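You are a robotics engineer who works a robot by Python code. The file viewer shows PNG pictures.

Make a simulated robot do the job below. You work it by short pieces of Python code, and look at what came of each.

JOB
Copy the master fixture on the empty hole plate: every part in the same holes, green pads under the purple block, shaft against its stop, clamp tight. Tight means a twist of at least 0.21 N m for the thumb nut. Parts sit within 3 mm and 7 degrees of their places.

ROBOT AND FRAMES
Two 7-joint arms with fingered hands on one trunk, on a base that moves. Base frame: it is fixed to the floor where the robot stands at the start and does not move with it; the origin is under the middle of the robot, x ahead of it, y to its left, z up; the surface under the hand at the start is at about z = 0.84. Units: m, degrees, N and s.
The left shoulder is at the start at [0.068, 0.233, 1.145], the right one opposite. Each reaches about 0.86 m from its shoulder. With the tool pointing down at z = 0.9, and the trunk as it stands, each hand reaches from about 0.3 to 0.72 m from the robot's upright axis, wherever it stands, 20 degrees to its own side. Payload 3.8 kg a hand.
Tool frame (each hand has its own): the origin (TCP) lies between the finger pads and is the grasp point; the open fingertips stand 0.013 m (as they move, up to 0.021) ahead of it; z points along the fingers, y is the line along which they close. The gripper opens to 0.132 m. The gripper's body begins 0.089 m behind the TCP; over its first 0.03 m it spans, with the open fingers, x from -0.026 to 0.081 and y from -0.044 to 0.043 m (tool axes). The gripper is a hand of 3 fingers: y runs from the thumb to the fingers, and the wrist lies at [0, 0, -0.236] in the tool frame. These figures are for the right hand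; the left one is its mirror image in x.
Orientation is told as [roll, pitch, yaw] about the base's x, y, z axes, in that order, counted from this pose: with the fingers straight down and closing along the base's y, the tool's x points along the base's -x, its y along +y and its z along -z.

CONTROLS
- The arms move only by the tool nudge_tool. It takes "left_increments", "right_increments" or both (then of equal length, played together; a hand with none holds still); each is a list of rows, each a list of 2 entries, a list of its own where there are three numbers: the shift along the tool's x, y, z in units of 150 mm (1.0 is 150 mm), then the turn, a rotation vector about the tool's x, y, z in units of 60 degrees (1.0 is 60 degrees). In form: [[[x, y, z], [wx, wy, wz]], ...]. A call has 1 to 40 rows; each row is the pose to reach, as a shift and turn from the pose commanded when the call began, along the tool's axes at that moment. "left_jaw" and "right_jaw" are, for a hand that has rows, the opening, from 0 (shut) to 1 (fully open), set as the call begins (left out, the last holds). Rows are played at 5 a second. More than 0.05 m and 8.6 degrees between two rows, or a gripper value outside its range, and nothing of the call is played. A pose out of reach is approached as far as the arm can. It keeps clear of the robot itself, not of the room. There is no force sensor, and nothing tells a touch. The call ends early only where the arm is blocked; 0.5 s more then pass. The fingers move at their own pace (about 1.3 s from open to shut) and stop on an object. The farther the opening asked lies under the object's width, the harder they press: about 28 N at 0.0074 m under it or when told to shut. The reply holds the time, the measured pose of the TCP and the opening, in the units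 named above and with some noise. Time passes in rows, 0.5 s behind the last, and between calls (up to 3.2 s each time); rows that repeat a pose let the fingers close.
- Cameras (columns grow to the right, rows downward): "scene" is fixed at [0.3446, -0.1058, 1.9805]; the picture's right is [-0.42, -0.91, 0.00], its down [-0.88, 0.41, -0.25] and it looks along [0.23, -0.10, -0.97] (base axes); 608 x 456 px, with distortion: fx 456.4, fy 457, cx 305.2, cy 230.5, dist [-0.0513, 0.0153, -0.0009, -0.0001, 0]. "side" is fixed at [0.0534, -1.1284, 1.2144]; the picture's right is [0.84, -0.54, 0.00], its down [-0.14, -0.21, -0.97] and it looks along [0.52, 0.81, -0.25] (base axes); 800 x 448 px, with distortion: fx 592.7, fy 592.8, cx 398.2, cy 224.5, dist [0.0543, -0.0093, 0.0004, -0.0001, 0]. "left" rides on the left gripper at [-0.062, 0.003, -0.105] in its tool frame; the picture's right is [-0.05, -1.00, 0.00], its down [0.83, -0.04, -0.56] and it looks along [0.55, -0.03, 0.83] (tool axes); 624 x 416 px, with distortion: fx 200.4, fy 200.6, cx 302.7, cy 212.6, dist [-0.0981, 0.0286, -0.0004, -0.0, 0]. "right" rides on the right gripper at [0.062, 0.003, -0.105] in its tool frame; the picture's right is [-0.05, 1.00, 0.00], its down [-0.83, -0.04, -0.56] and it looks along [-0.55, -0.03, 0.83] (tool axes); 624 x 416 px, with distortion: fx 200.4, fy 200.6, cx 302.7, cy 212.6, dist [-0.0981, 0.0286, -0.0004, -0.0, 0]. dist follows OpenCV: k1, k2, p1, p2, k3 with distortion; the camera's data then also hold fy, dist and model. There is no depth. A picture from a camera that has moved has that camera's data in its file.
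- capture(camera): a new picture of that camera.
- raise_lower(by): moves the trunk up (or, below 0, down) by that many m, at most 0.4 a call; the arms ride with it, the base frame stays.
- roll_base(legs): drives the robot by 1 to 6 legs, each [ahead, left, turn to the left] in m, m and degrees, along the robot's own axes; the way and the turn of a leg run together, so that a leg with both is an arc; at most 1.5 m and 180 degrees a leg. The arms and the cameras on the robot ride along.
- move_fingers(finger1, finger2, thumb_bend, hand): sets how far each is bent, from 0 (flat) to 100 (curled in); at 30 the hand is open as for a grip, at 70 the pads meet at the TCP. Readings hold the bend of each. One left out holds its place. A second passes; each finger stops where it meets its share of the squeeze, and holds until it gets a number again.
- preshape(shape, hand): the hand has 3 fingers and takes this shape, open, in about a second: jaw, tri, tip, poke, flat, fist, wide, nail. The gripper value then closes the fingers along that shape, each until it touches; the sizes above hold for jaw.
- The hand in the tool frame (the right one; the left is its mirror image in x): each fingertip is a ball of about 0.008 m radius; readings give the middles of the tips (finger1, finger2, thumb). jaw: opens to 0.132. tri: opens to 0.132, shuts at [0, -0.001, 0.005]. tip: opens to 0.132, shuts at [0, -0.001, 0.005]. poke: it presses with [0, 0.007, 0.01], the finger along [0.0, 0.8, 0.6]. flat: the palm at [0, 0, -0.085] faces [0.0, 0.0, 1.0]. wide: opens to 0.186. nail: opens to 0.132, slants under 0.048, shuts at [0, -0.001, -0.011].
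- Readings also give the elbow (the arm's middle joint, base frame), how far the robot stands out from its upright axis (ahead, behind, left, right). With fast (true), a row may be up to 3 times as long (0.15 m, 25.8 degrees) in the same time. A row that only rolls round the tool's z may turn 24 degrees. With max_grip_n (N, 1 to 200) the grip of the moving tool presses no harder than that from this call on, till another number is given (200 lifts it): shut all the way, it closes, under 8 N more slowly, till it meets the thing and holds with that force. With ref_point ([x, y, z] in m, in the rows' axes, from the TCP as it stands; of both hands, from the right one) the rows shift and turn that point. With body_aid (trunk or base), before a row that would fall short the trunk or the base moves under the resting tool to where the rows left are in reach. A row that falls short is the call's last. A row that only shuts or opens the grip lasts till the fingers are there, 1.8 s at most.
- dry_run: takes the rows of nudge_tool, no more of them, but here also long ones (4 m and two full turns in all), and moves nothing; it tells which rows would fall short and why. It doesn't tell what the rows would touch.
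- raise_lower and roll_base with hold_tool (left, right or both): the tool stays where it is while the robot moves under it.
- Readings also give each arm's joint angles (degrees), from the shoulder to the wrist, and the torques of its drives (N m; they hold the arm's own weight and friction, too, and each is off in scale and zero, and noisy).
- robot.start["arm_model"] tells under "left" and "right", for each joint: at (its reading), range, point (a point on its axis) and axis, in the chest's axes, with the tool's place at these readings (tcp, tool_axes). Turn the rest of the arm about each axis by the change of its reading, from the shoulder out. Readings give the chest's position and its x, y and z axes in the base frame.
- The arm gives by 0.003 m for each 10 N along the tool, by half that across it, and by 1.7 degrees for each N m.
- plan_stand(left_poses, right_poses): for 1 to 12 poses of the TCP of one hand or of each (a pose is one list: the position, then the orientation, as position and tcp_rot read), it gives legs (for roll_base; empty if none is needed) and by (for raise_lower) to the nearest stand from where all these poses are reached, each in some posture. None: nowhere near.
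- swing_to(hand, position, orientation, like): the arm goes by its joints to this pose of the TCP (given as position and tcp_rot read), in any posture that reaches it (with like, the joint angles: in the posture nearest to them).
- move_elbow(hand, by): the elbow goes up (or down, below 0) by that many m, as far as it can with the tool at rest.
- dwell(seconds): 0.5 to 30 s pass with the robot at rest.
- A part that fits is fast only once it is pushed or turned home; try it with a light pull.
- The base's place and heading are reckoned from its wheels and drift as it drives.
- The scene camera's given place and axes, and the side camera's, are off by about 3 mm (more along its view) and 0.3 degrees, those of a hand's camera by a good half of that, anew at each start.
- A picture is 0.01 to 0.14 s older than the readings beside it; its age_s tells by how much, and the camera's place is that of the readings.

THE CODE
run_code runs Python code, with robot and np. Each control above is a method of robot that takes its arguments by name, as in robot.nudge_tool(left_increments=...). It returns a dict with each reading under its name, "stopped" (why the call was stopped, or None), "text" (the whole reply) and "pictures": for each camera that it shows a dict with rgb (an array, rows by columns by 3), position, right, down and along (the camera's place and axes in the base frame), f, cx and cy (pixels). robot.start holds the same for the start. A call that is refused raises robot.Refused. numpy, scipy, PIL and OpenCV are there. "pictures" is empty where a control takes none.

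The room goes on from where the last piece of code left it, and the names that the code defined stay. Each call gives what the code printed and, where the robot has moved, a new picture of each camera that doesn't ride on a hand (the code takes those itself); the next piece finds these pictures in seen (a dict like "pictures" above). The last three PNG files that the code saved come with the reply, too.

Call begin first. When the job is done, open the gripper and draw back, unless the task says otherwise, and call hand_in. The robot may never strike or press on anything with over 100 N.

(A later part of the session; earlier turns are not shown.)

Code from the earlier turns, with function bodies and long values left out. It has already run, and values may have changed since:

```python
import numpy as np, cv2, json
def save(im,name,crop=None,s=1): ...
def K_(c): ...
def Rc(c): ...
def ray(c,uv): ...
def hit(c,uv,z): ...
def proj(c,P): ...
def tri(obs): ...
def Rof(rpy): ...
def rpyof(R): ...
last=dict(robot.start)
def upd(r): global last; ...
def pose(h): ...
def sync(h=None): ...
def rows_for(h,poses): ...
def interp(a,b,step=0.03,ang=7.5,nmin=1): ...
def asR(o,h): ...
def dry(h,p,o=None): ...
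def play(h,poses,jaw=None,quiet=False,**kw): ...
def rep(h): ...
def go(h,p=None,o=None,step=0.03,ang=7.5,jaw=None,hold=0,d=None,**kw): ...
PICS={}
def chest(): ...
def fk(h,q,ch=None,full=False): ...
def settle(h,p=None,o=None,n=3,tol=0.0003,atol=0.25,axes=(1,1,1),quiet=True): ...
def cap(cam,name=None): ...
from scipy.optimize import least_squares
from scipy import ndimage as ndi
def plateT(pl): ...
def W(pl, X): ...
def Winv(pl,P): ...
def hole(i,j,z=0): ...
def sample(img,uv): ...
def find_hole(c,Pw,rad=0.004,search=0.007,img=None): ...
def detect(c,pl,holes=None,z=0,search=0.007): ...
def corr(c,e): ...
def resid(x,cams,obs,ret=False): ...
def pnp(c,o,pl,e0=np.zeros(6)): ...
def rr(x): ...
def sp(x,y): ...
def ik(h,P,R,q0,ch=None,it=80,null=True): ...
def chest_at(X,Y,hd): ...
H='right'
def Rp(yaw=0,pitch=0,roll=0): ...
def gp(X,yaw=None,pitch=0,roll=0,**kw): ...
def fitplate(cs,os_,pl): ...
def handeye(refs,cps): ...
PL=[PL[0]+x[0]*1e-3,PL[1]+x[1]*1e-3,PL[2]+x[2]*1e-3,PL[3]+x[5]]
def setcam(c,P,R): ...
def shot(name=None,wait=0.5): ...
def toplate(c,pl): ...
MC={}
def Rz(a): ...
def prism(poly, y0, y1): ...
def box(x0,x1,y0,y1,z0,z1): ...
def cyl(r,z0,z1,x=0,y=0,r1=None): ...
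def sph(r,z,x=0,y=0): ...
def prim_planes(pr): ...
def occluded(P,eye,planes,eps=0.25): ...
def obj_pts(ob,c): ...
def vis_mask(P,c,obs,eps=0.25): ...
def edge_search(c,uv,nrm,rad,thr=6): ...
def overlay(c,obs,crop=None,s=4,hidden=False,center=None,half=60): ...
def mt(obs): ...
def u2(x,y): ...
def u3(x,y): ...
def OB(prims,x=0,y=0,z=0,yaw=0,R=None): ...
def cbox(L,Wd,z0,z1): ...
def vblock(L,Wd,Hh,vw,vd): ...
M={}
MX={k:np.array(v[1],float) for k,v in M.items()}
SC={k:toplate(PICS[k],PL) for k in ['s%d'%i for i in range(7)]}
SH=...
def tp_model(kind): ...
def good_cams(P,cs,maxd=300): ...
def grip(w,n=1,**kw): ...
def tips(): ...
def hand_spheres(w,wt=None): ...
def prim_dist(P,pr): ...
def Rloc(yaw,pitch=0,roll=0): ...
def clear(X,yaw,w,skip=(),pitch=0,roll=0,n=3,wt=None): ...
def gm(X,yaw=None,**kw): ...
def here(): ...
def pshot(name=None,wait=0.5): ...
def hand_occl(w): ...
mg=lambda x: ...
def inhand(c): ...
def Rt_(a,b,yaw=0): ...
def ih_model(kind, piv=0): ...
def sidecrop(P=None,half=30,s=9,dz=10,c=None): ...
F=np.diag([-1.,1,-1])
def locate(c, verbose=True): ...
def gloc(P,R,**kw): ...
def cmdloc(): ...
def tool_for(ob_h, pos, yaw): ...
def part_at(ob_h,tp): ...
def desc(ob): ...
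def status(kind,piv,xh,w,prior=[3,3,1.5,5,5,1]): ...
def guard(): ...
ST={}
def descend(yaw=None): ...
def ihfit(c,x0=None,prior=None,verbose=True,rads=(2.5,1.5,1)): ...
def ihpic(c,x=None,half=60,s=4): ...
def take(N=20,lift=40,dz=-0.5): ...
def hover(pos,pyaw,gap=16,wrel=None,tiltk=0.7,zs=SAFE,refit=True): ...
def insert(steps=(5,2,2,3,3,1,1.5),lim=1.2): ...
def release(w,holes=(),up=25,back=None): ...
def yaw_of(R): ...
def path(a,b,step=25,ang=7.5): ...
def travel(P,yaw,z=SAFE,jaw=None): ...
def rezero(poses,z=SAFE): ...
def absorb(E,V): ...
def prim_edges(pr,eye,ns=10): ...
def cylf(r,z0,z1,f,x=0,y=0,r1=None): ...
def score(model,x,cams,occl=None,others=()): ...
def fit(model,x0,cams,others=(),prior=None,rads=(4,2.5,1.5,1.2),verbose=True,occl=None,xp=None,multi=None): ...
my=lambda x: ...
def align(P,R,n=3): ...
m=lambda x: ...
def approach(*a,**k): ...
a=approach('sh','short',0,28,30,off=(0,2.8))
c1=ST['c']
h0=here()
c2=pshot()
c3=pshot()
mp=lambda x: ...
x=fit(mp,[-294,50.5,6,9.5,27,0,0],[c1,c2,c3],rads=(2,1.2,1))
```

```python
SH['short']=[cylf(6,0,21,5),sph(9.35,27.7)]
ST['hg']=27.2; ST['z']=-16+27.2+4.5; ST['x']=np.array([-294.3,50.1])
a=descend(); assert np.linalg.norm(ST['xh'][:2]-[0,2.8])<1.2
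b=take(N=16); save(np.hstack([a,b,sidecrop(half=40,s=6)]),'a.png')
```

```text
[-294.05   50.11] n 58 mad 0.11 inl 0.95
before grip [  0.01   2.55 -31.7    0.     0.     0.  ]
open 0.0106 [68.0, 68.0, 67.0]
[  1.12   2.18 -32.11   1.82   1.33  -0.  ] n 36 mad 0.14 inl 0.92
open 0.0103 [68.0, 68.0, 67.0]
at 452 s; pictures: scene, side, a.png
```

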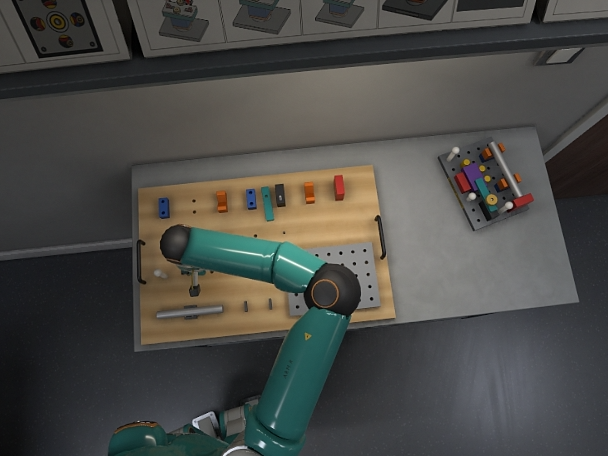

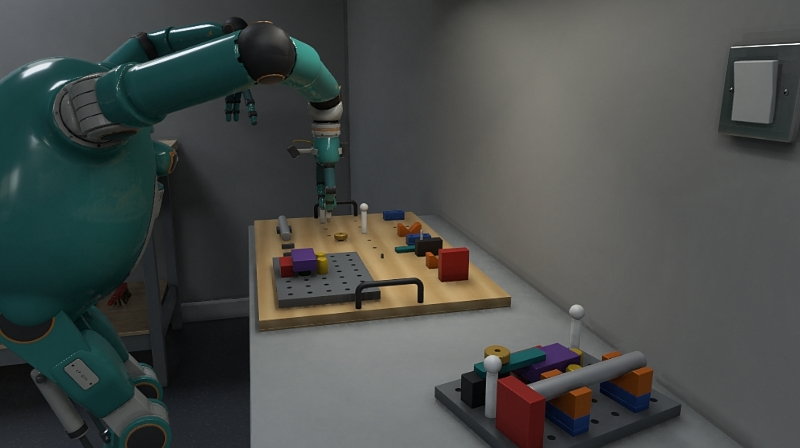

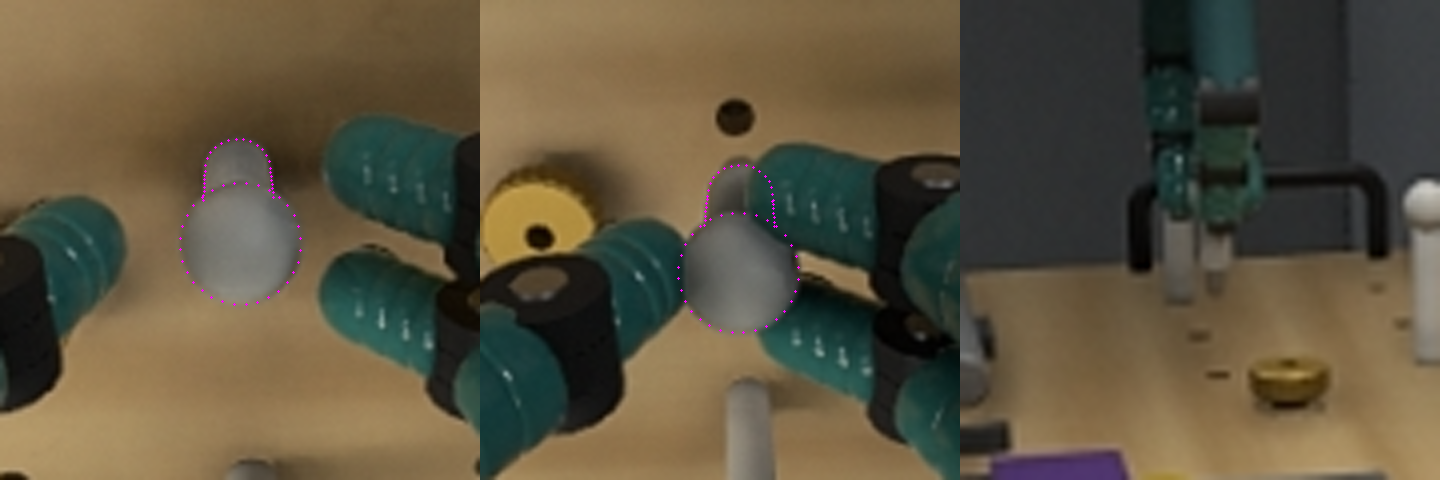

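```python
s0=toplate(PICS['side1'],PL); img=s0['rgb'].astype(float).mean(2)
HP=np.array([hole(i,j) for i in range(7) for j in range(5)]); U0=proj(s0,HP)
dark=ndi.gaussian_filter(img,3)-ndi.gaussian_filter(img,0.7)
best=max(((sample(dark,U0+[a,b]).sum(),a,b) for a in np.arange(-8,8,0.5) for b in np.arange(-4,4,0.5))); print(best)
U=[];keep=[]
for k,u in enumerate(U0+best[1:]):
    g=np.stack(np.meshgrid(np.arange(-4,4.1,0.5),np.arange(-2,2.1,0.5)),-1)
    for it in range(3):
        w=np.maximum(sample(dark,u+g)-2,0); u=u+(g*w[...,None]).sum((0,1))/max(w.sum(),1e-6)
    U.append(u)
U=np.array(U); s=least_squares(lambda e:np.r_[(proj(corr(s0,e),HP)-U).ravel(),e[:3]*0.05,e[3:]*0.5],np.zeros(6),loss='cauchy',f_scale=0.2); print(s.x,np.median(np.abs(s.fun)))
SIDE=corr(s0,s.x)
def sidecam():
    c=dict(SIDE); c['rgb']=cap('side')['rgb']; c.pop('imgf',None); return c
SH['short']=[cylf(6,0,21,5),sph(9.35,27.7),cylf(3.9,-9,0,5)]
b=hover([30,-60,0],176,wrel=22)
def fit2(c,s_,prior=None):
    # in-hand fit from hand camera and side camera together
    S=ST; P,R=c['tp']; Rg=R@F; s2=dict(s_); s2['position']=Rg.T@(s_['position']-P*1e-3); s2['right'],s2['down'],s2['along']=(Rg.T@Rc(s_)).T; s2['tp']=(np.zeros(3),F)
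    x=fit(ih_model(S['kind'],S['hg']),S['xh'],[inhand(c),s2],rads=(1.5,1.2,1),occl=hand_occl(last[H+'_opening']*1000+3),prior=prior or [3,3,0.7,3,3,0.1 if S['rnd'] else 3])
    ob=part_at(ih_model(S['kind'],S['hg'])(x),c['tp']); print('two-view part',desc(ob),'pin tip',(ob[1]+ob[2]@[0,0,-10]).round(2))
    return x,overlay(s_,[ob],center=ob[1]+[0,0,S['hg']*0.4],half=30,s=8)
x,im=fit2(ST['c'],sidecam()); save(np.hstack([b,im]),'a.png')
```

```text
(np.float64(1138.314177461927), np.float64(2.5), np.float64(1.0))
[-10.3646  -1.3964   0.26     0.0122   0.3506   0.0681] 0.05532000034554585
tool yaw 86.0 clear closed [(2.5, 'redlow'), (4.2, 'purple'), (19.6, 'plate')] open [(4.4, 'redlow'), (4.6, 'purple'), (19.4, 'g1')]
[  1.24   2.23 -32.05   1.73   1.87  -0.  ] n 46 mad 0.19 inl 0.89
aligned: err [0.41 0.13 0.08] [-0.14 -0.05 -0.06] mean off [0.05 0.04 0.5 ] sd [0.08 0.15 0.12]
part (array([ 30.36, -59.84,  16.09]), array([  0.7,   0.5, 175.9]))
[  0.5    2.5  -30.89   1.03   0.18  -0.  ] n 130 mad 0.18 inl 0.83
two-view part (array([ 30.39, -59.81,  17.26]), array([ -0.1,  -0.9, 176. ])) pin tip [ 30.24 -59.79   7.26]
at 461 s; pictures: scene, side, a.png
```

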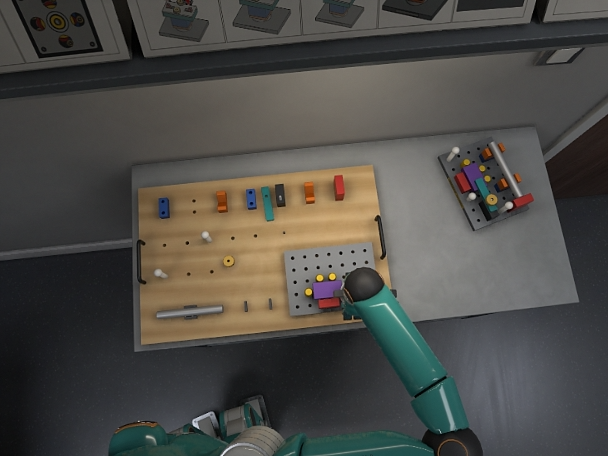

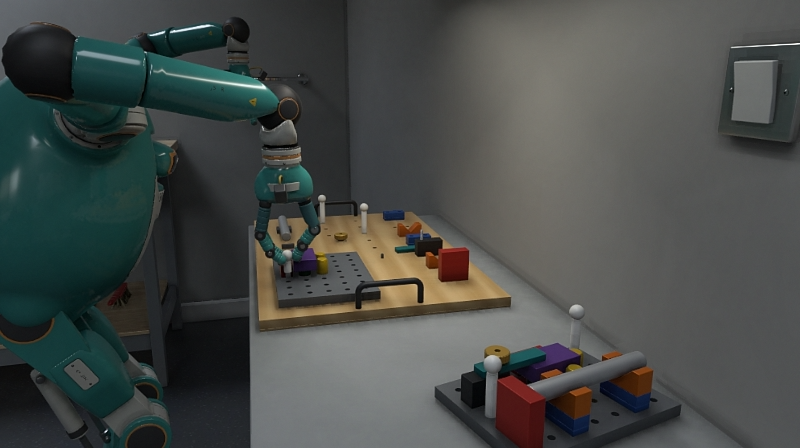

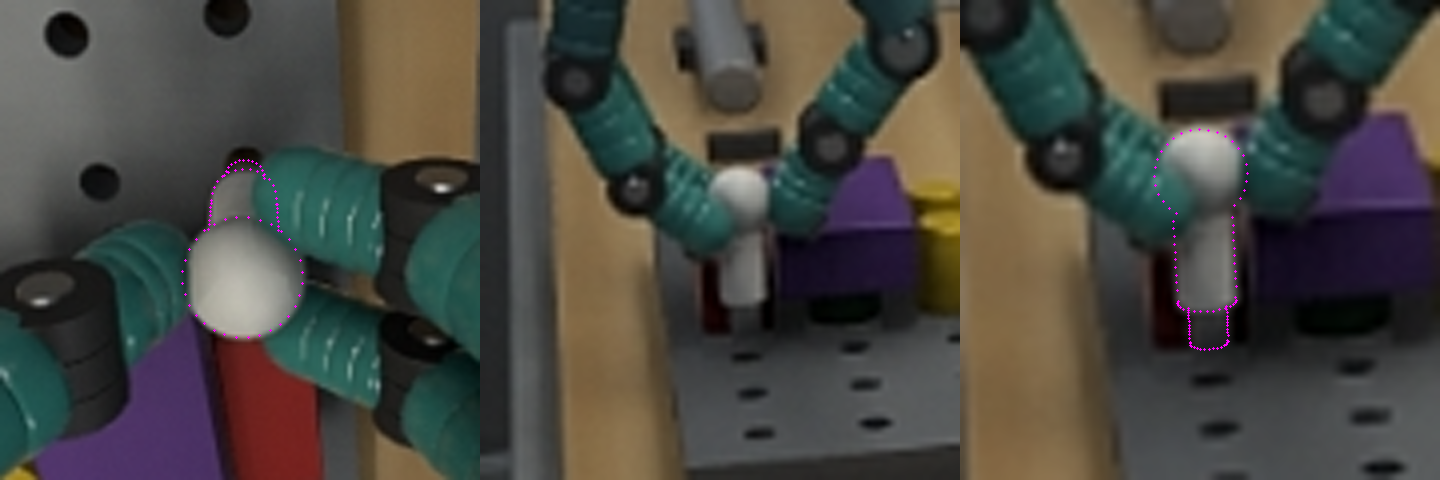

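```python
ST['xh']=x; ST['gap']=17.0; SH['short']=SH['short'][:2]
a=insert(steps=(5,2,2,2,3,2,1,1),lim=1.7); save(a,'a.png')
```

```text
gap 12.0 defl [0.34 0.37 0.22] inhand d [-0.1 -0.   0.1  0.  -0.1 -0. ] part (array([ 30.27, -59.62,  11.98]), array([ -0.,  -1., 176.]))
gap 10.0 defl [ 0.11 -0.38 -0.32] inhand d [-0.  -0.   0.1  0.  -0.2 -0. ] part (array([ 30.  , -60.37,   9.43]), array([ -0. ,  -1.1, 176. ]))
gap 8.0 defl [ 0.18 -0.25  0.64] inhand d [-0.  -0.   0.1  0.  -0.3 -0. ] part (array([ 29.99, -60.22,   8.38]), array([ -0. ,  -1.2, 176. ]))
gap 6.0 defl [ 0.14 -0.2   0.52] inhand d [-0.1 -0.   0.  -0.  -0.5 -0. ] part (array([ 29.9 , -60.14,   6.24]), array([ -0.1,  -1.4, 176. ]))
gap 3.0 defl [ 0.06 -0.03  0.06] inhand d [-0.  -0.   0.1  0.  -0.3 -0. ] part (array([ 29.85, -59.98,   2.81]), array([ -0.1,  -1.2, 176. ]))
gap 1.0 defl [ 0.18 -0.09 -0.04] inhand d [ 0.  -0.1  0.1 -0.  -0.1 -0. ] part (array([ 30.01, -59.99,   0.7 ]), array([ -0.1,  -1. , 176. ]))
gap 0.0 defl [-0.02 -0.06  0.22] inhand d [ 0.1 -0.   0.1 -0.1  0.4 -0. ] part (array([ 29.95, -59.98,  -0.02]), array([ -0.2,  -0.5, 176. ]))
gap -1.0 defl [-0.13 -0.07  0.93] inhand d [ 0.3 -0.   0.1 -0.3  0.7 -0. ] part (array([ 29.84, -59.95,  -0.24]), array([ -0.3,  -0.1, 175.9]))
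at 469 s; pictures: scene, side, a.png
```

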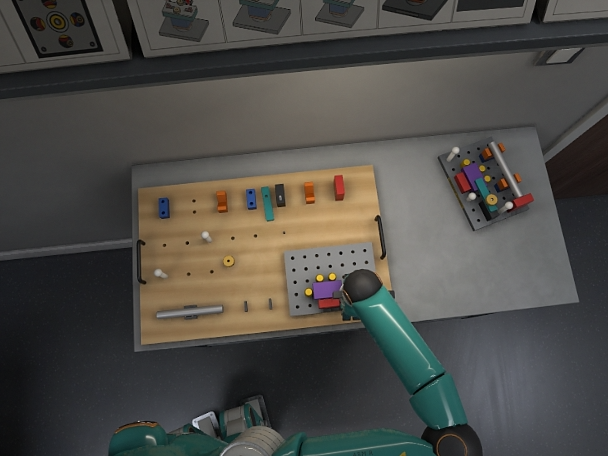

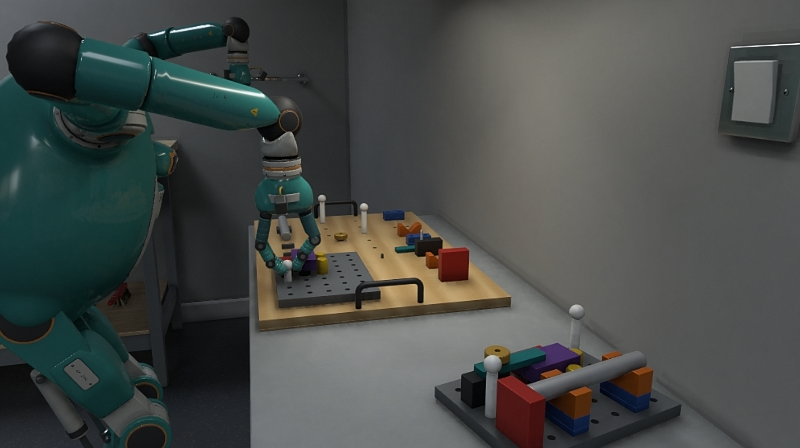

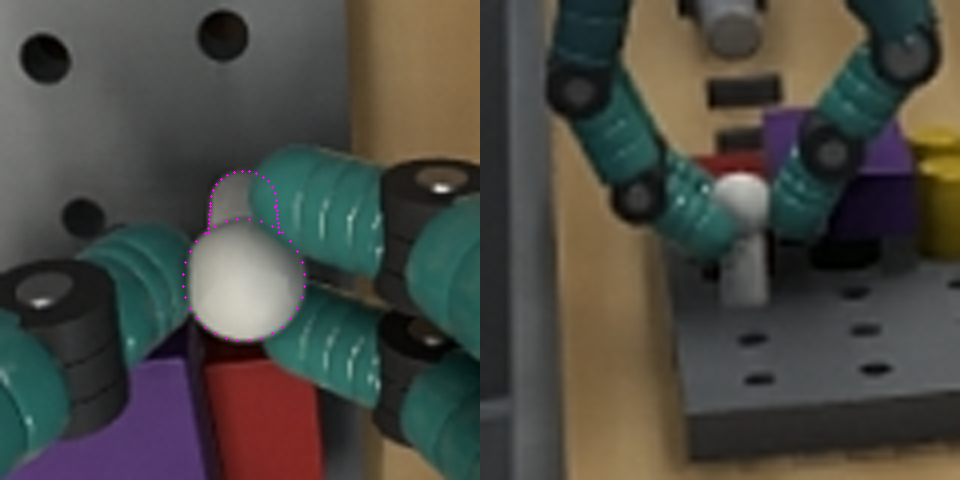

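```python
insert(steps=(0.7,)); a=release(24,[(4,0)])
SH['black']=[cbox(51.2,21.3,0,31.8),cylf(3,32,50,4,x=-15)]
b=approach('black','black',0,23,35,off=(0,0.5),rnd=False,up=35)
x=fit(lambda x:OB([cbox(x[3],x[4],0,x[5]),cyl(x[6],x[5],x[7],x=x[8])],x[0],x[1],-16,x[2]),[*ST['x'],51.2,21.3,32,3,52,-15],[ST['c'],SC['s1'],SC['s0'],SC['s2']],rads=(2,1.2,1),occl=lambda c:hand_occl(35)(c) if 'tp' in c else [])
save(np.hstack([a,b,overlay(ST['c'],[],center=[*ST['x'][:2],15],half=40,s=6)]),'a.png')
```

```text
gap -1.7 defl [-0.23 -0.08  1.5 ] inhand d [ 0.4 -0.1  0.2 -0.1  1.  -0. ] part (array([ 29.79, -60.  ,  -0.37]), array([ -0.1,   0.1, 175.9]))
open 0.0251
locate n 19 mad 0.03 true [ 30.89 -57.95  54.93] true-cmd [-0.19 -0.28 -0.16] [-0.05  0.02 -0.14]
[ 29.79 -60.01  -0.04 176.  ] n 54 mad 0.08 inl 1.00
clear [(7.0, 'strap'), (15.0, 'tray'), (18.5, 'orangeR')] own [(5.7, 'black')]
[-105.35  225.18   90.24] n 90 mad 0.15 inl 0.92
score 0.77
[-105.31  224.17   89.93   51.53   21.38   32.71    2.82   52.09  -15.29] n 494 mad 0.26 inl 0.82
at 479 s; pictures: scene, side, a.png
```

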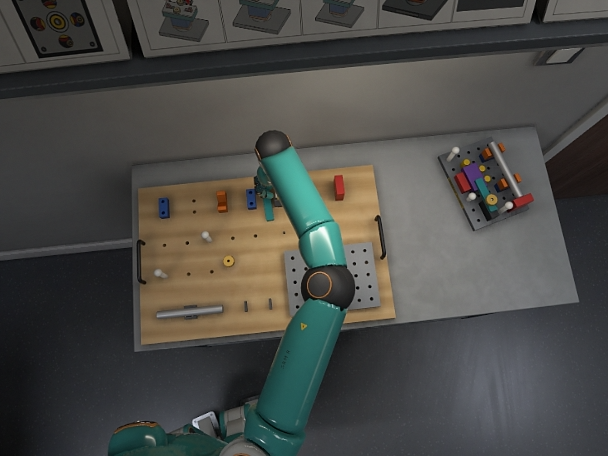

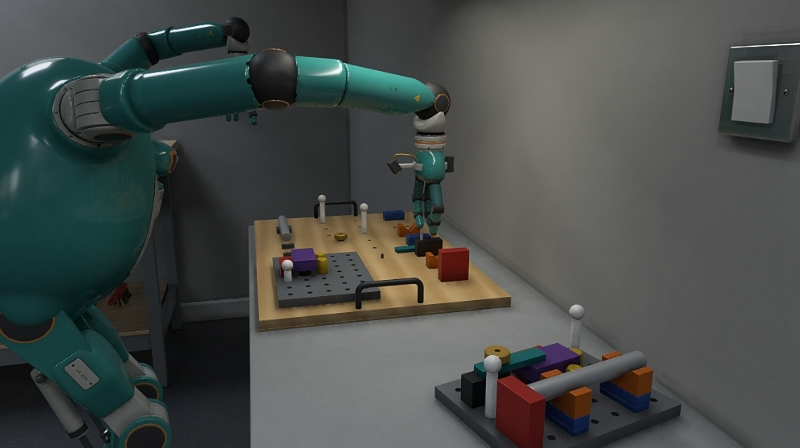

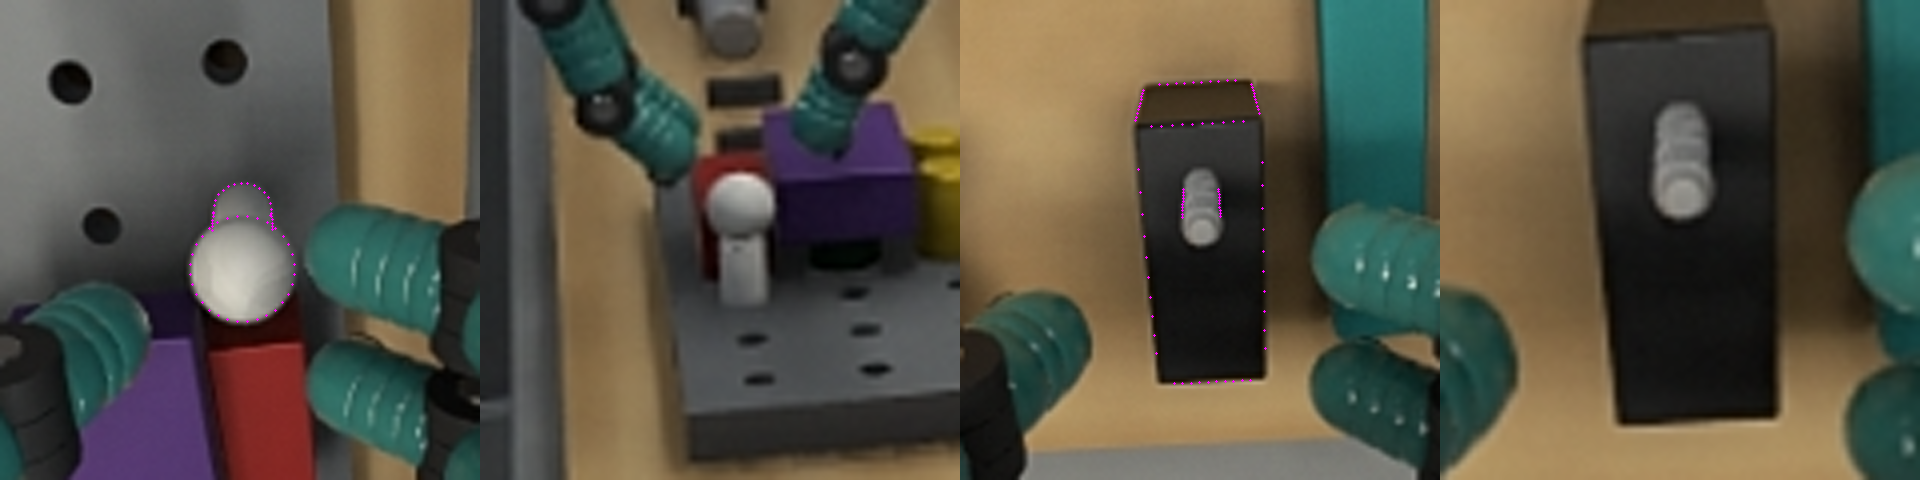

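```python
a=descend(); assert np.linalg.norm(ST['xh'][:2]-[0,0.5])<1.2
b=take(N=20); c_=hover([75,-30,0],0,wrel=27); x,im=fit2(ST['c'],sidecam()); save(np.hstack([b,c_,im]),'a.png')
```

```text
[-105.09  224.73   90.12] n 86 mad 0.14 inl 0.95
before grip [ -0.09   0.45 -27.5    0.     0.     0.12]
open 0.0185 [65.0, 65.0, 64.0]
[ -0.17  -0.31 -27.45  -0.82   0.36   0.21] n 89 mad 0.18 inl 0.94
open 0.0185 [65.0, 65.0, 64.0]
tool yaw -90.2 clear closed [(15.0, 'plate'), (26.7, 'sh'), (31.0, 'tray')] open [(15.0, 'plate'), (26.7, 'sh'), (31.0, 'tray')]
[ -0.1    0.15 -27.31  -0.71   0.23   1.25] n 89 mad 0.14 inl 0.94
aligned: err [ 0.17 -0.4   0.26] [-0.02 -0.04 -0.33] mean off [ 0.33 -0.32 -0.27] sd [0.1  0.23 0.37]
part (array([ 75.2 , -30.37,  16.26]), array([-0.2,  0.1, -0.3]))
[ -0.18  -0.13 -27.    -1.76   0.28  -0.17] n 190 mad 0.17 inl 0.82
two-view part (array([ 75.15, -30.82,  16.64]), array([-1.2,  0. , -1.2])) pin tip [ 75.14 -31.03   6.64]
at 498 s; pictures: scene, side, a.png
```

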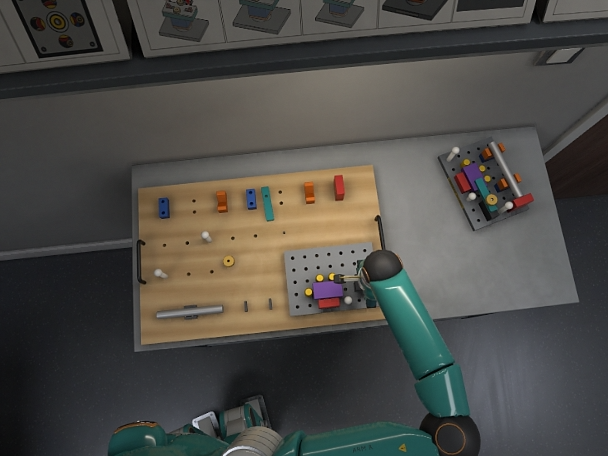

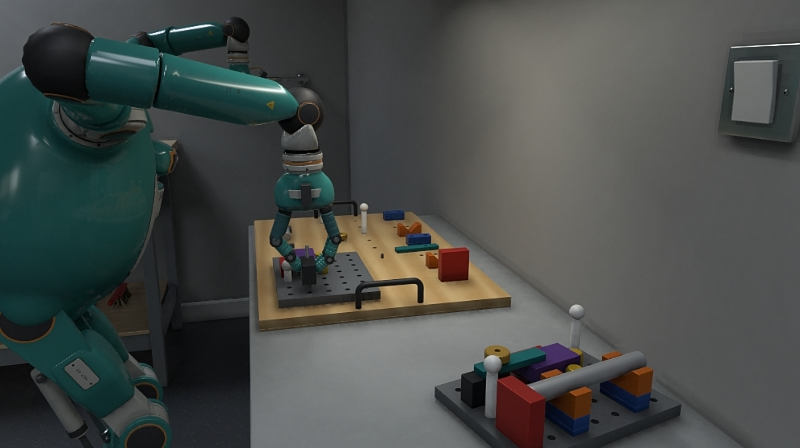

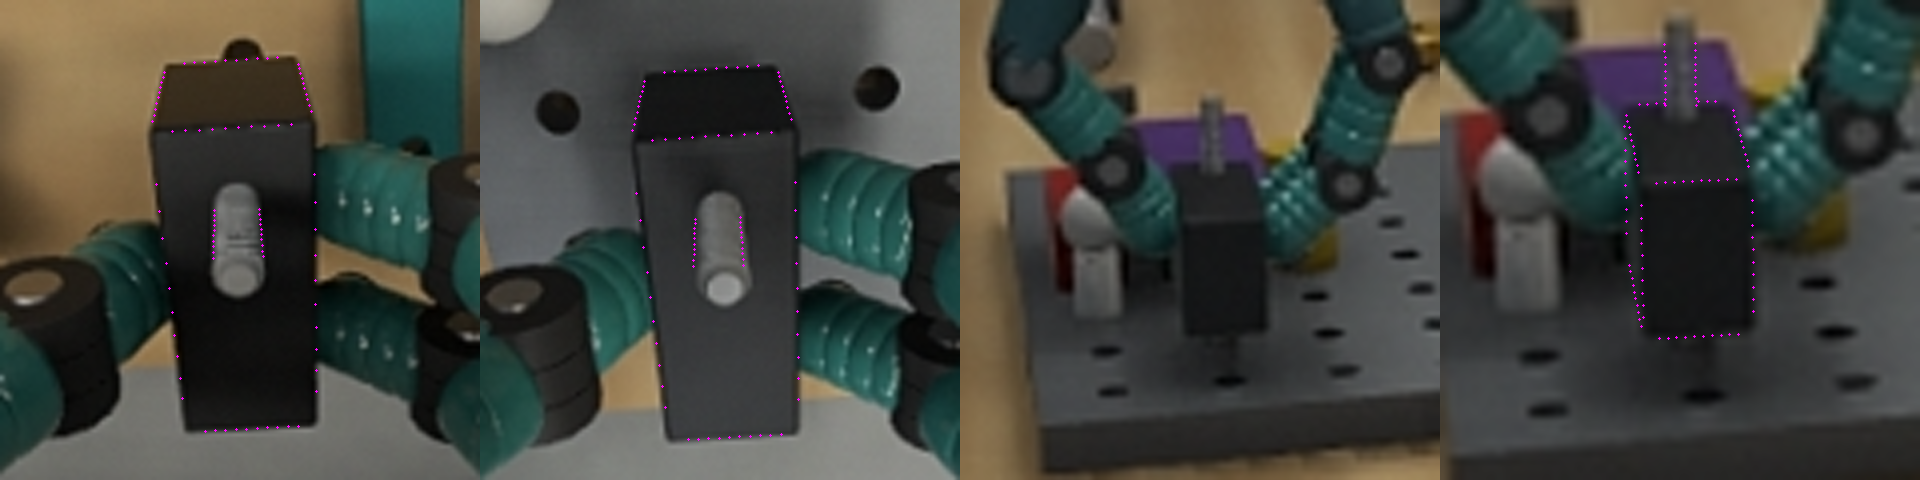

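```python
Pc,Rc_=cmdloc(); gloc(Pc+[0,0.4,0],Rz(0.3)@Rc_,quiet=True)
a=insert(steps=(5,2,2,3,3,1,1,1),lim=1.5); save(a,'a.png')
```

```text
gap 11.0 defl [0.59 0.33 0.19] inhand d [-0.1 -0.2  0.5 -1.2  0.  -1.2] part (array([ 75.19, -29.57,  11.94]), array([-1.4,  0.1, -1.1]))
gap 9.0 defl [ 0.71  0.2  -0.22] inhand d [-0.1 -0.1  0.5 -1.2  0.1 -1.2] part (array([ 75.27, -29.66,   9.52]), array([-1.4,  0.2, -1. ]))
gap 7.0 defl [0.68 0.16 0.38] inhand d [-0.1 -0.2  0.4 -1.4  0.1 -1.3] part (array([ 75.22, -29.86,   8.1 ]), array([-1.7,  0.2, -1.1]))
gap 4.0 defl [ 0.66 -0.05  0.21] inhand d [-0.1 -0.1  0.4 -1.3  0.2 -1.3] part (array([ 75.21, -29.95,   4.89]), array([-1.6,  0.2, -1.1]))
gap 1.0 defl [ 0.65 -0.08  0.01] inhand d [-0.1 -0.1  0.4 -1.4  0.1 -1.3] part (array([ 75.22, -30.03,   1.67]), array([-1.7,  0.1, -1.1]))
gap 0.0 defl [ 0.68 -0.12 -0.34] inhand d [-0.1 -0.2  0.3 -1.5  0.2 -1.4] part (array([ 75.23, -30.15,   0.28]), array([-1.8,  0.2, -1.3]))
gap -1.0 defl [ 0.65 -0.18  0.66] inhand d [-0.  -0.1  0.4 -1.4  0.2 -1.3] part (array([ 75.21, -30.13,   0.32]), array([-1.7,  0.2, -1.2]))
gap -2.0 defl [ 0.67 -0.3   1.37] inhand d [ 0.  -0.1  0.5 -1.2  0.3 -1.3] part (array([ 75.24, -30.14,   0.15]), array([-1.4,  0.4, -1.2]))
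at 506 s; pictures: scene, side, a.png
```

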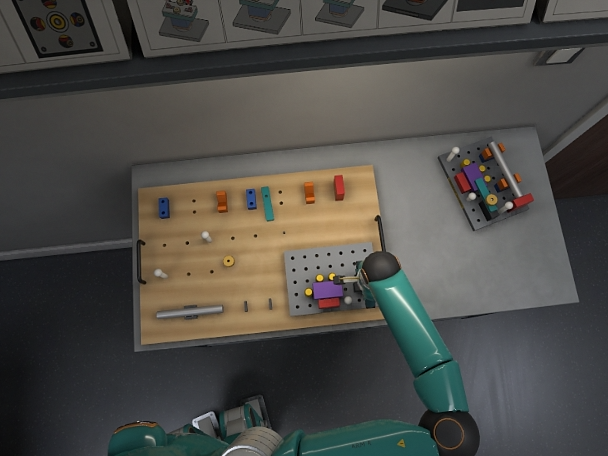

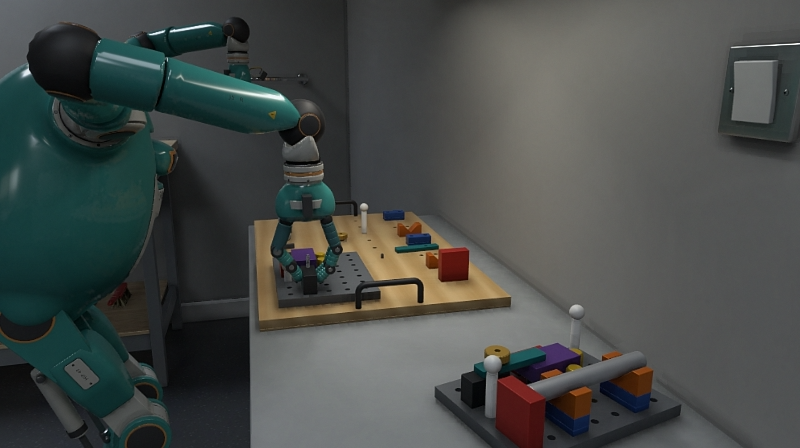

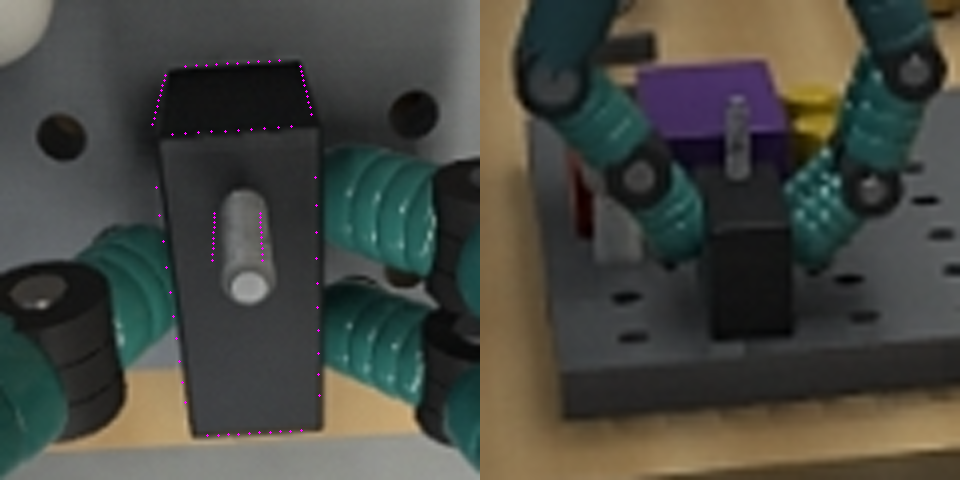

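```python
a=release(28,[(5,1),(6,1)],up=35)
SH['blue']=[cbox(49.4,21.4,0,19.7)]
b=approach('blueR','blue',0,16.5,33,off=(0,0.3),rnd=False,up=25)
x=fit(lambda x:OB([cbox(x[3],x[4],0,x[5])],x[0],x[1],-16,x[2]),[*ST['x'],49.4,21.4,19.7],[ST['c']],rads=(2,1.2,1),occl=hand_occl(33))
hs=[find_hole(ST['c'],np.array([ST['x'][0],ST['x'][1]+s,4])*1e-3,search=0.003) for s in (-15,15)]; print([None if h is None else (h[2]*1000,h[1]) for h in hs])
save(np.hstack([a,b]),'a.png')
```

```text
open 0.0273
locate n 12 mad 0.02 true [ 75.46 -29.59  61.41] true-cmd [ 0.62 -0.48 -0.3 ] [-0.14 -0.06 -0.06]
[ 75.29 -29.8    0.27  -0.49] n 90 mad 0.18 inl 0.89
clear [(0.7, 'strap'), (8.5, 'tray'), (16.8, 'orangeL')] own [(4.9, 'blueR')]
[-180.41  224.62   89.98] n 72 mad 0.09 inl 0.99
score 0.83
[-180.42  224.69   89.99   49.39   21.53   19.47] n 72 mad 0.08 inl 1.00
[(array([-180.3617,  209.3816,    4.    ]), np.float64(0.0042597533058999935)), (array([-180.4439,  239.23  ,    4.    ]), np.float64(0.004181679494882676))]
at 516 s; pictures: scene, side, a.png
```

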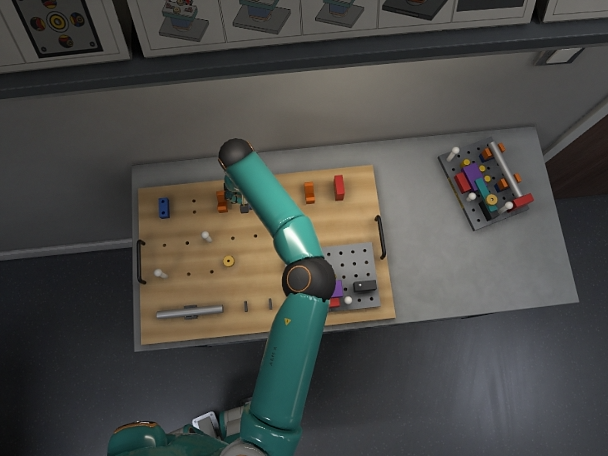

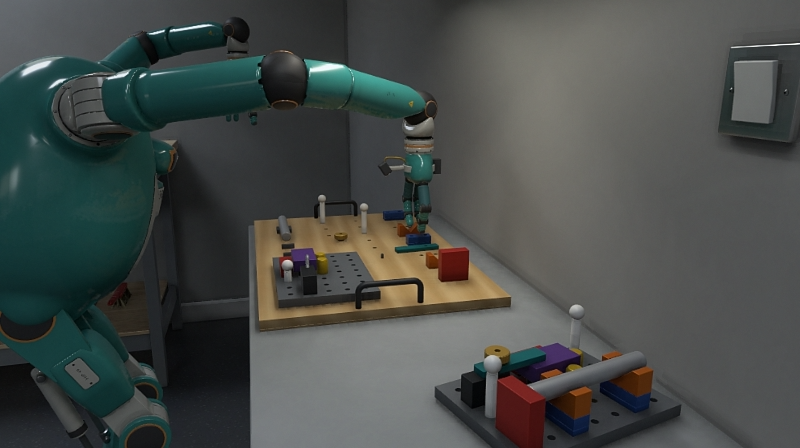

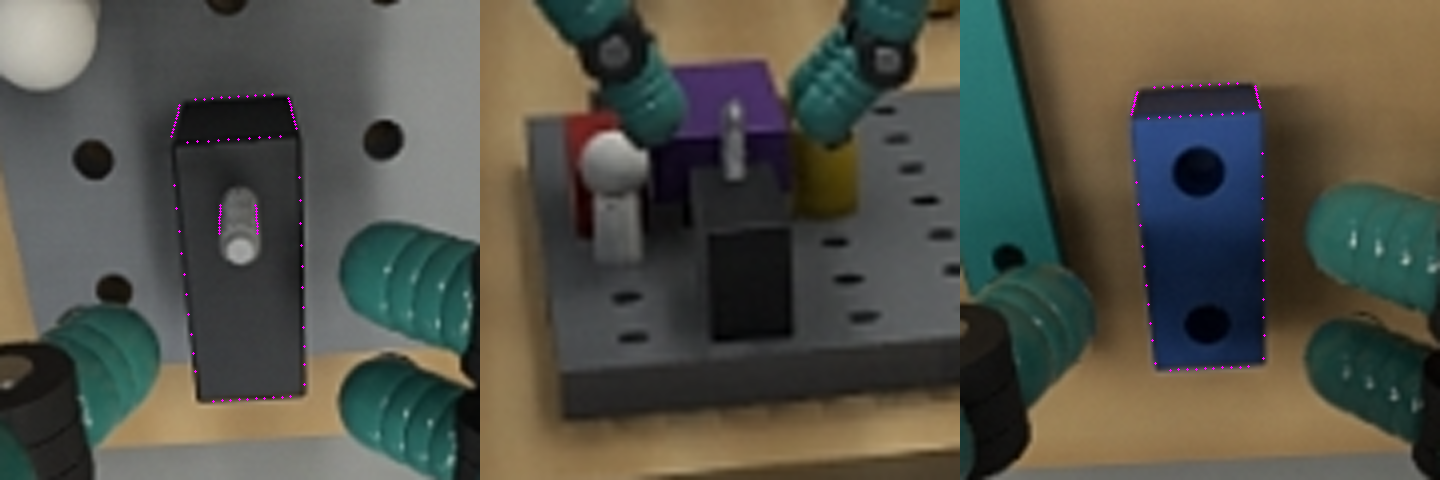

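```python
grip(0.029,4); ST['wopen']=29; print(clear([-180.4,224.6,5],0,29,skip=['blueR']))
a=descend(); assert np.linalg.norm(ST['xh'][:2]-[0,0.3])<1.2
b=take(N=18); c_=hover([-60,45,0],90,wrel=27); x,im=fit2(ST['c'],sidecam()); save(np.hstack([b,c_,im]),'a.png')
```

```text
[(2.4, 'strap'), (8.5, 'tray'), (18.3, 'orangeL')]
[-180.24  224.22   90.41] n 71 mad 0.12 inl 0.96
before grip [ -0.41   0.13 -21.     0.     0.     0.41]
open 0.0173 [65.0, 65.0, 65.0]
[ -0.19  -0.   -21.18  -0.69   0.64  -0.39] n 67 mad 0.13 inl 0.93
open 0.0173 [65.0, 65.0, 65.0]
tool yaw 0.4 clear closed [(8.7, 'plate'), (24.7, 'tray'), (26.2, 'y2')] open [(8.7, 'plate'), (24.7, 'tray'), (26.3, 'y2')]
[ -0.25  -0.08 -21.1   -0.11  -0.12  -0.61] n 64 mad 0.12 inl 0.94
aligned: err [ 0.43  0.16 -0.15] [ 0.14 -0.16 -0.1 ] mean off [0.24 0.31 0.53] sd [0.36 0.12 0.12]
part (array([-59.53,  45.22,  15.85]), array([-0.3, -0.1, 89.9]))
[ -0.33  -0.09 -20.9   -0.35  -0.1   -0.81] n 139 mad 0.20 inl 0.83
two-view part (array([-59.5 ,  45.22,  16.09]), array([-0.2, -0.4, 89.6])) pin tip [-59.46  45.29   6.09]
at 533 s; pictures: scene, side, a.png
```

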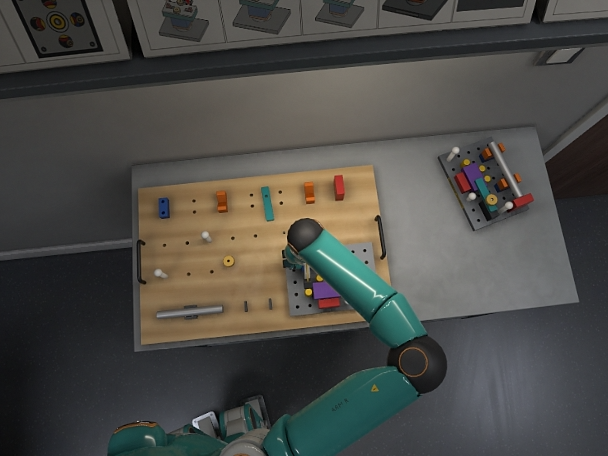

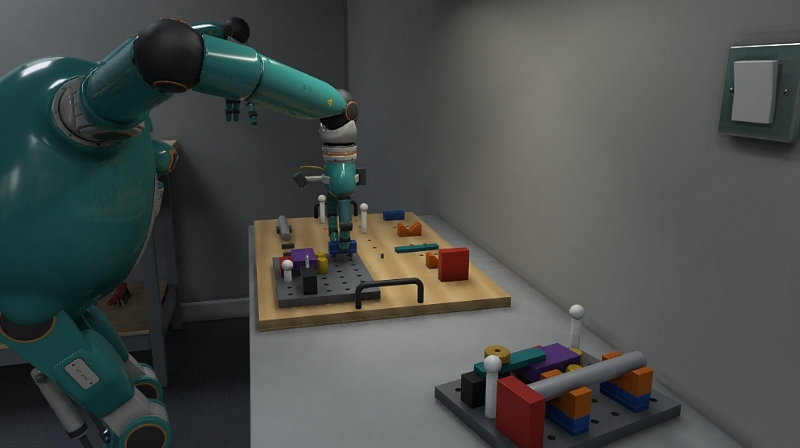

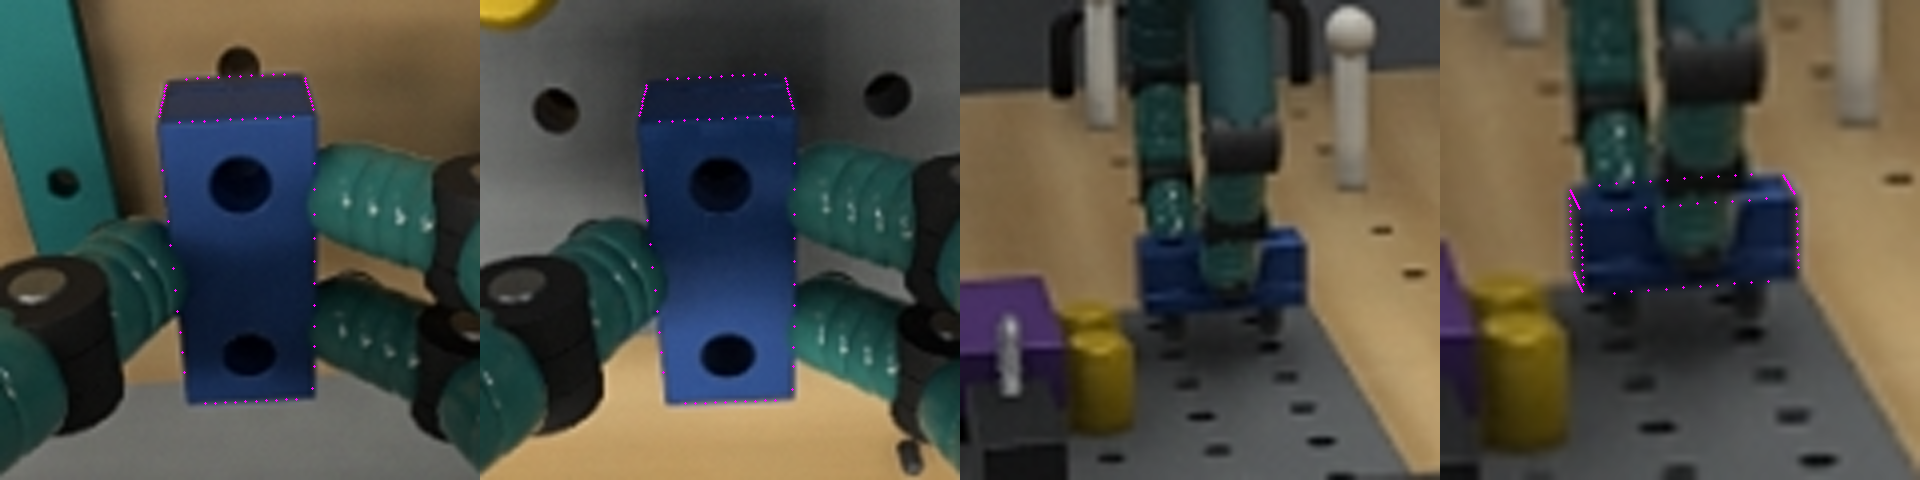

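```python
a=insert(steps=(5,2,2,3,3,1,1,1),lim=1.7); save(a,'a.png')
```

```text
gap 11.0 defl [ 0.57  0.15 -0.11] inhand d [-0.1 -0.   0.3  0.4 -0.3 -0.1] part (array([-59.74,  44.82,  10.61]), array([ 0.1, -0.2, 89.8]))
gap 9.0 defl [0.38 0.15 0.06] inhand d [-0.1 -0.1  0.3  0.6 -0.4 -0.3] part (array([-59.94,  44.91,   8.8 ]), array([ 0.4, -0.4, 89.6]))
gap 7.0 defl [ 0.31  0.12 -0.02] inhand d [-0.1 -0.1  0.3  0.3 -0.3 -0.4] part (array([-59.92,  44.85,   6.72]), array([ 0. , -0.3, 89.5]))
gap 4.0 defl [0.24 0.14 0.17] inhand d [-0.1 -0.1  0.3 -0.3 -0.3 -0.6] part (array([-59.8 ,  44.85,   3.9 ]), array([-0.6, -0.3, 89.3]))
gap 1.0 defl [0.15 0.32 0.27] inhand d [-0.1 -0.1  0.2 -0.2 -0.3 -0.6] part (array([-59.91,  45.05,   0.98]), array([-0.5, -0.3, 89.3]))
gap 0.0 defl [0.04 0.38 0.36] inhand d [-0.1 -0.1  0.3 -0.3 -0.6 -0.6] part (array([-59.97,  45.24,   0.09]), array([-0.6, -0.7, 89.3]))
gap -1.0 defl [0.07 0.38 1.15] inhand d [ 0.  -0.2  0.3 -0.2 -0.5 -0.8] part (array([-59.88,  45.28,  -0.05]), array([-0.4, -0.6, 89.1]))
gap -2.0 defl [0.01 0.4  1.9 ] inhand d [ 0.1 -0.2  0.5  0.  -0.3 -0.8] part (array([-59.97,  45.29,  -0.12]), array([-0.2, -0.3, 89.1]))
at 541 s; pictures: scene, side, a.png
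```

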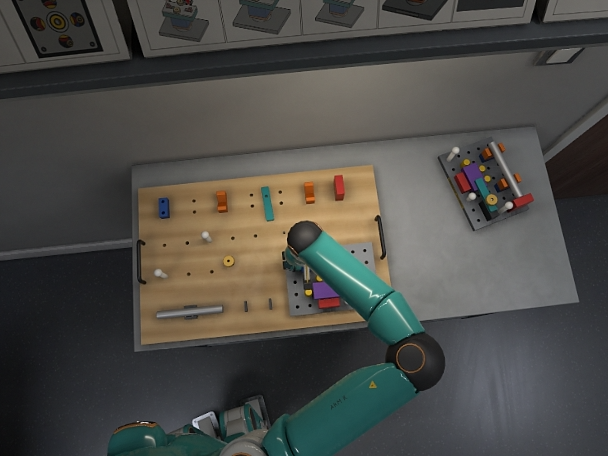

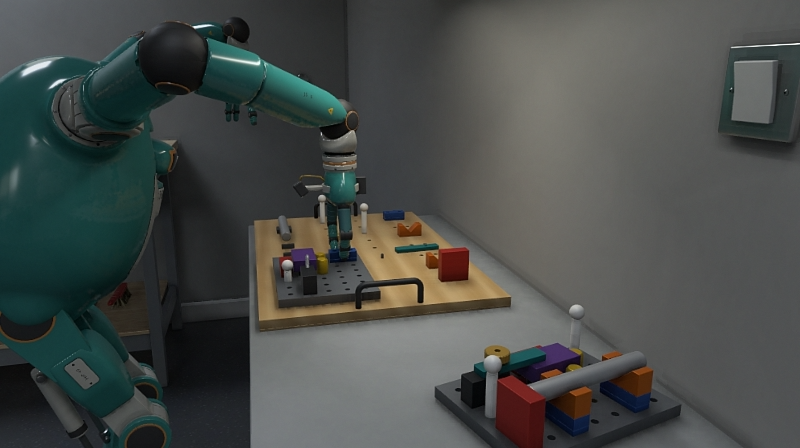

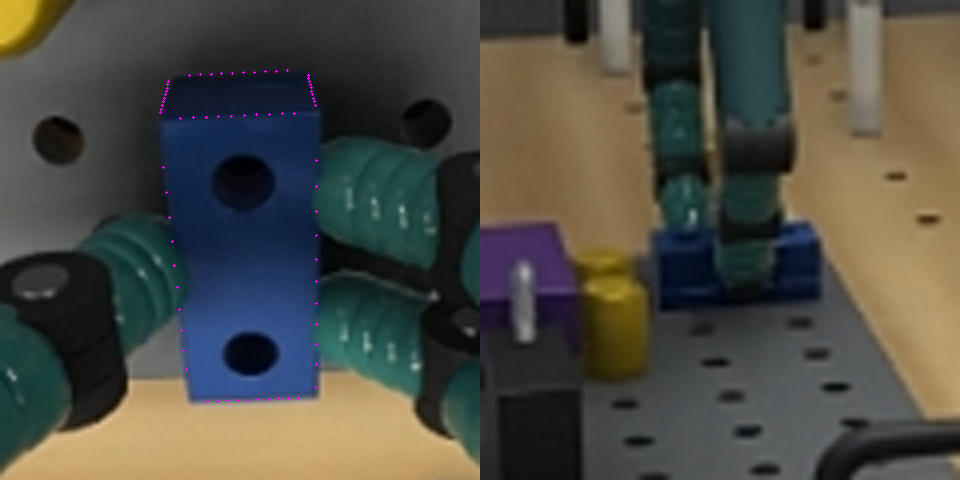

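```python
a=release(28,[(1,3),(1,4)])
SH['strap']=[box(-64.7,25.3,-9.7,9.7,0,8)]
b=approach('strap','strap',3.7,9.5,34,off=(18,0),rnd=False,up=25); c1=ST['c']
h0=here(); travel([h0[0],h0[1],35],-80,z=35); c2=pshot(); travel([h0[0],h0[1],35],-170,z=35); c3=pshot(); travel([h0[0],h0[1],35],3.7,z=35)
ms=lambda x:OB([box(-x[3],x[4],-x[5]/2,x[5]/2,0,x[6]),cylf(x[7],x[6]-0.01,x[6],2)],x[0],x[1],-16,x[2])
x=fit(ms,[*ST['x'],64.7,25.3,19.4,8,3.5],[c1,c2,c3],rads=(2,1.2,1),occl=hand_occl(34))
save(np.hstack([overlay(c,[ms(x)],center=[x[0],x[1]-20,-10],half=80,s=3) for c in (c1,c2,c3)]),'a.png')
```

```text
open 0.027
locate n 15 mad 0.03 true [-60.38  45.19  45.43] true-cmd [-0.07  0.26  0.23] [ 0.16 -0.16 -0.19]
[-59.81  45.05   0.44  88.75] n 67 mad 0.08 inl 1.00
clear [(1.5, 'tray'), (42.2, 'orangeR'), (45.1, 'orangeL')] own [(6.8, 'strap')]
[-141.29  229.68   93.25] n 73 mad 0.22 inl 0.77
score 0.53
[-141.15  229.95   93.89   65.27   24.75   20.09    7.07    3.43] n 271 mad 0.22 inl 0.80
at 562 s; pictures: scene, side, a.png
```

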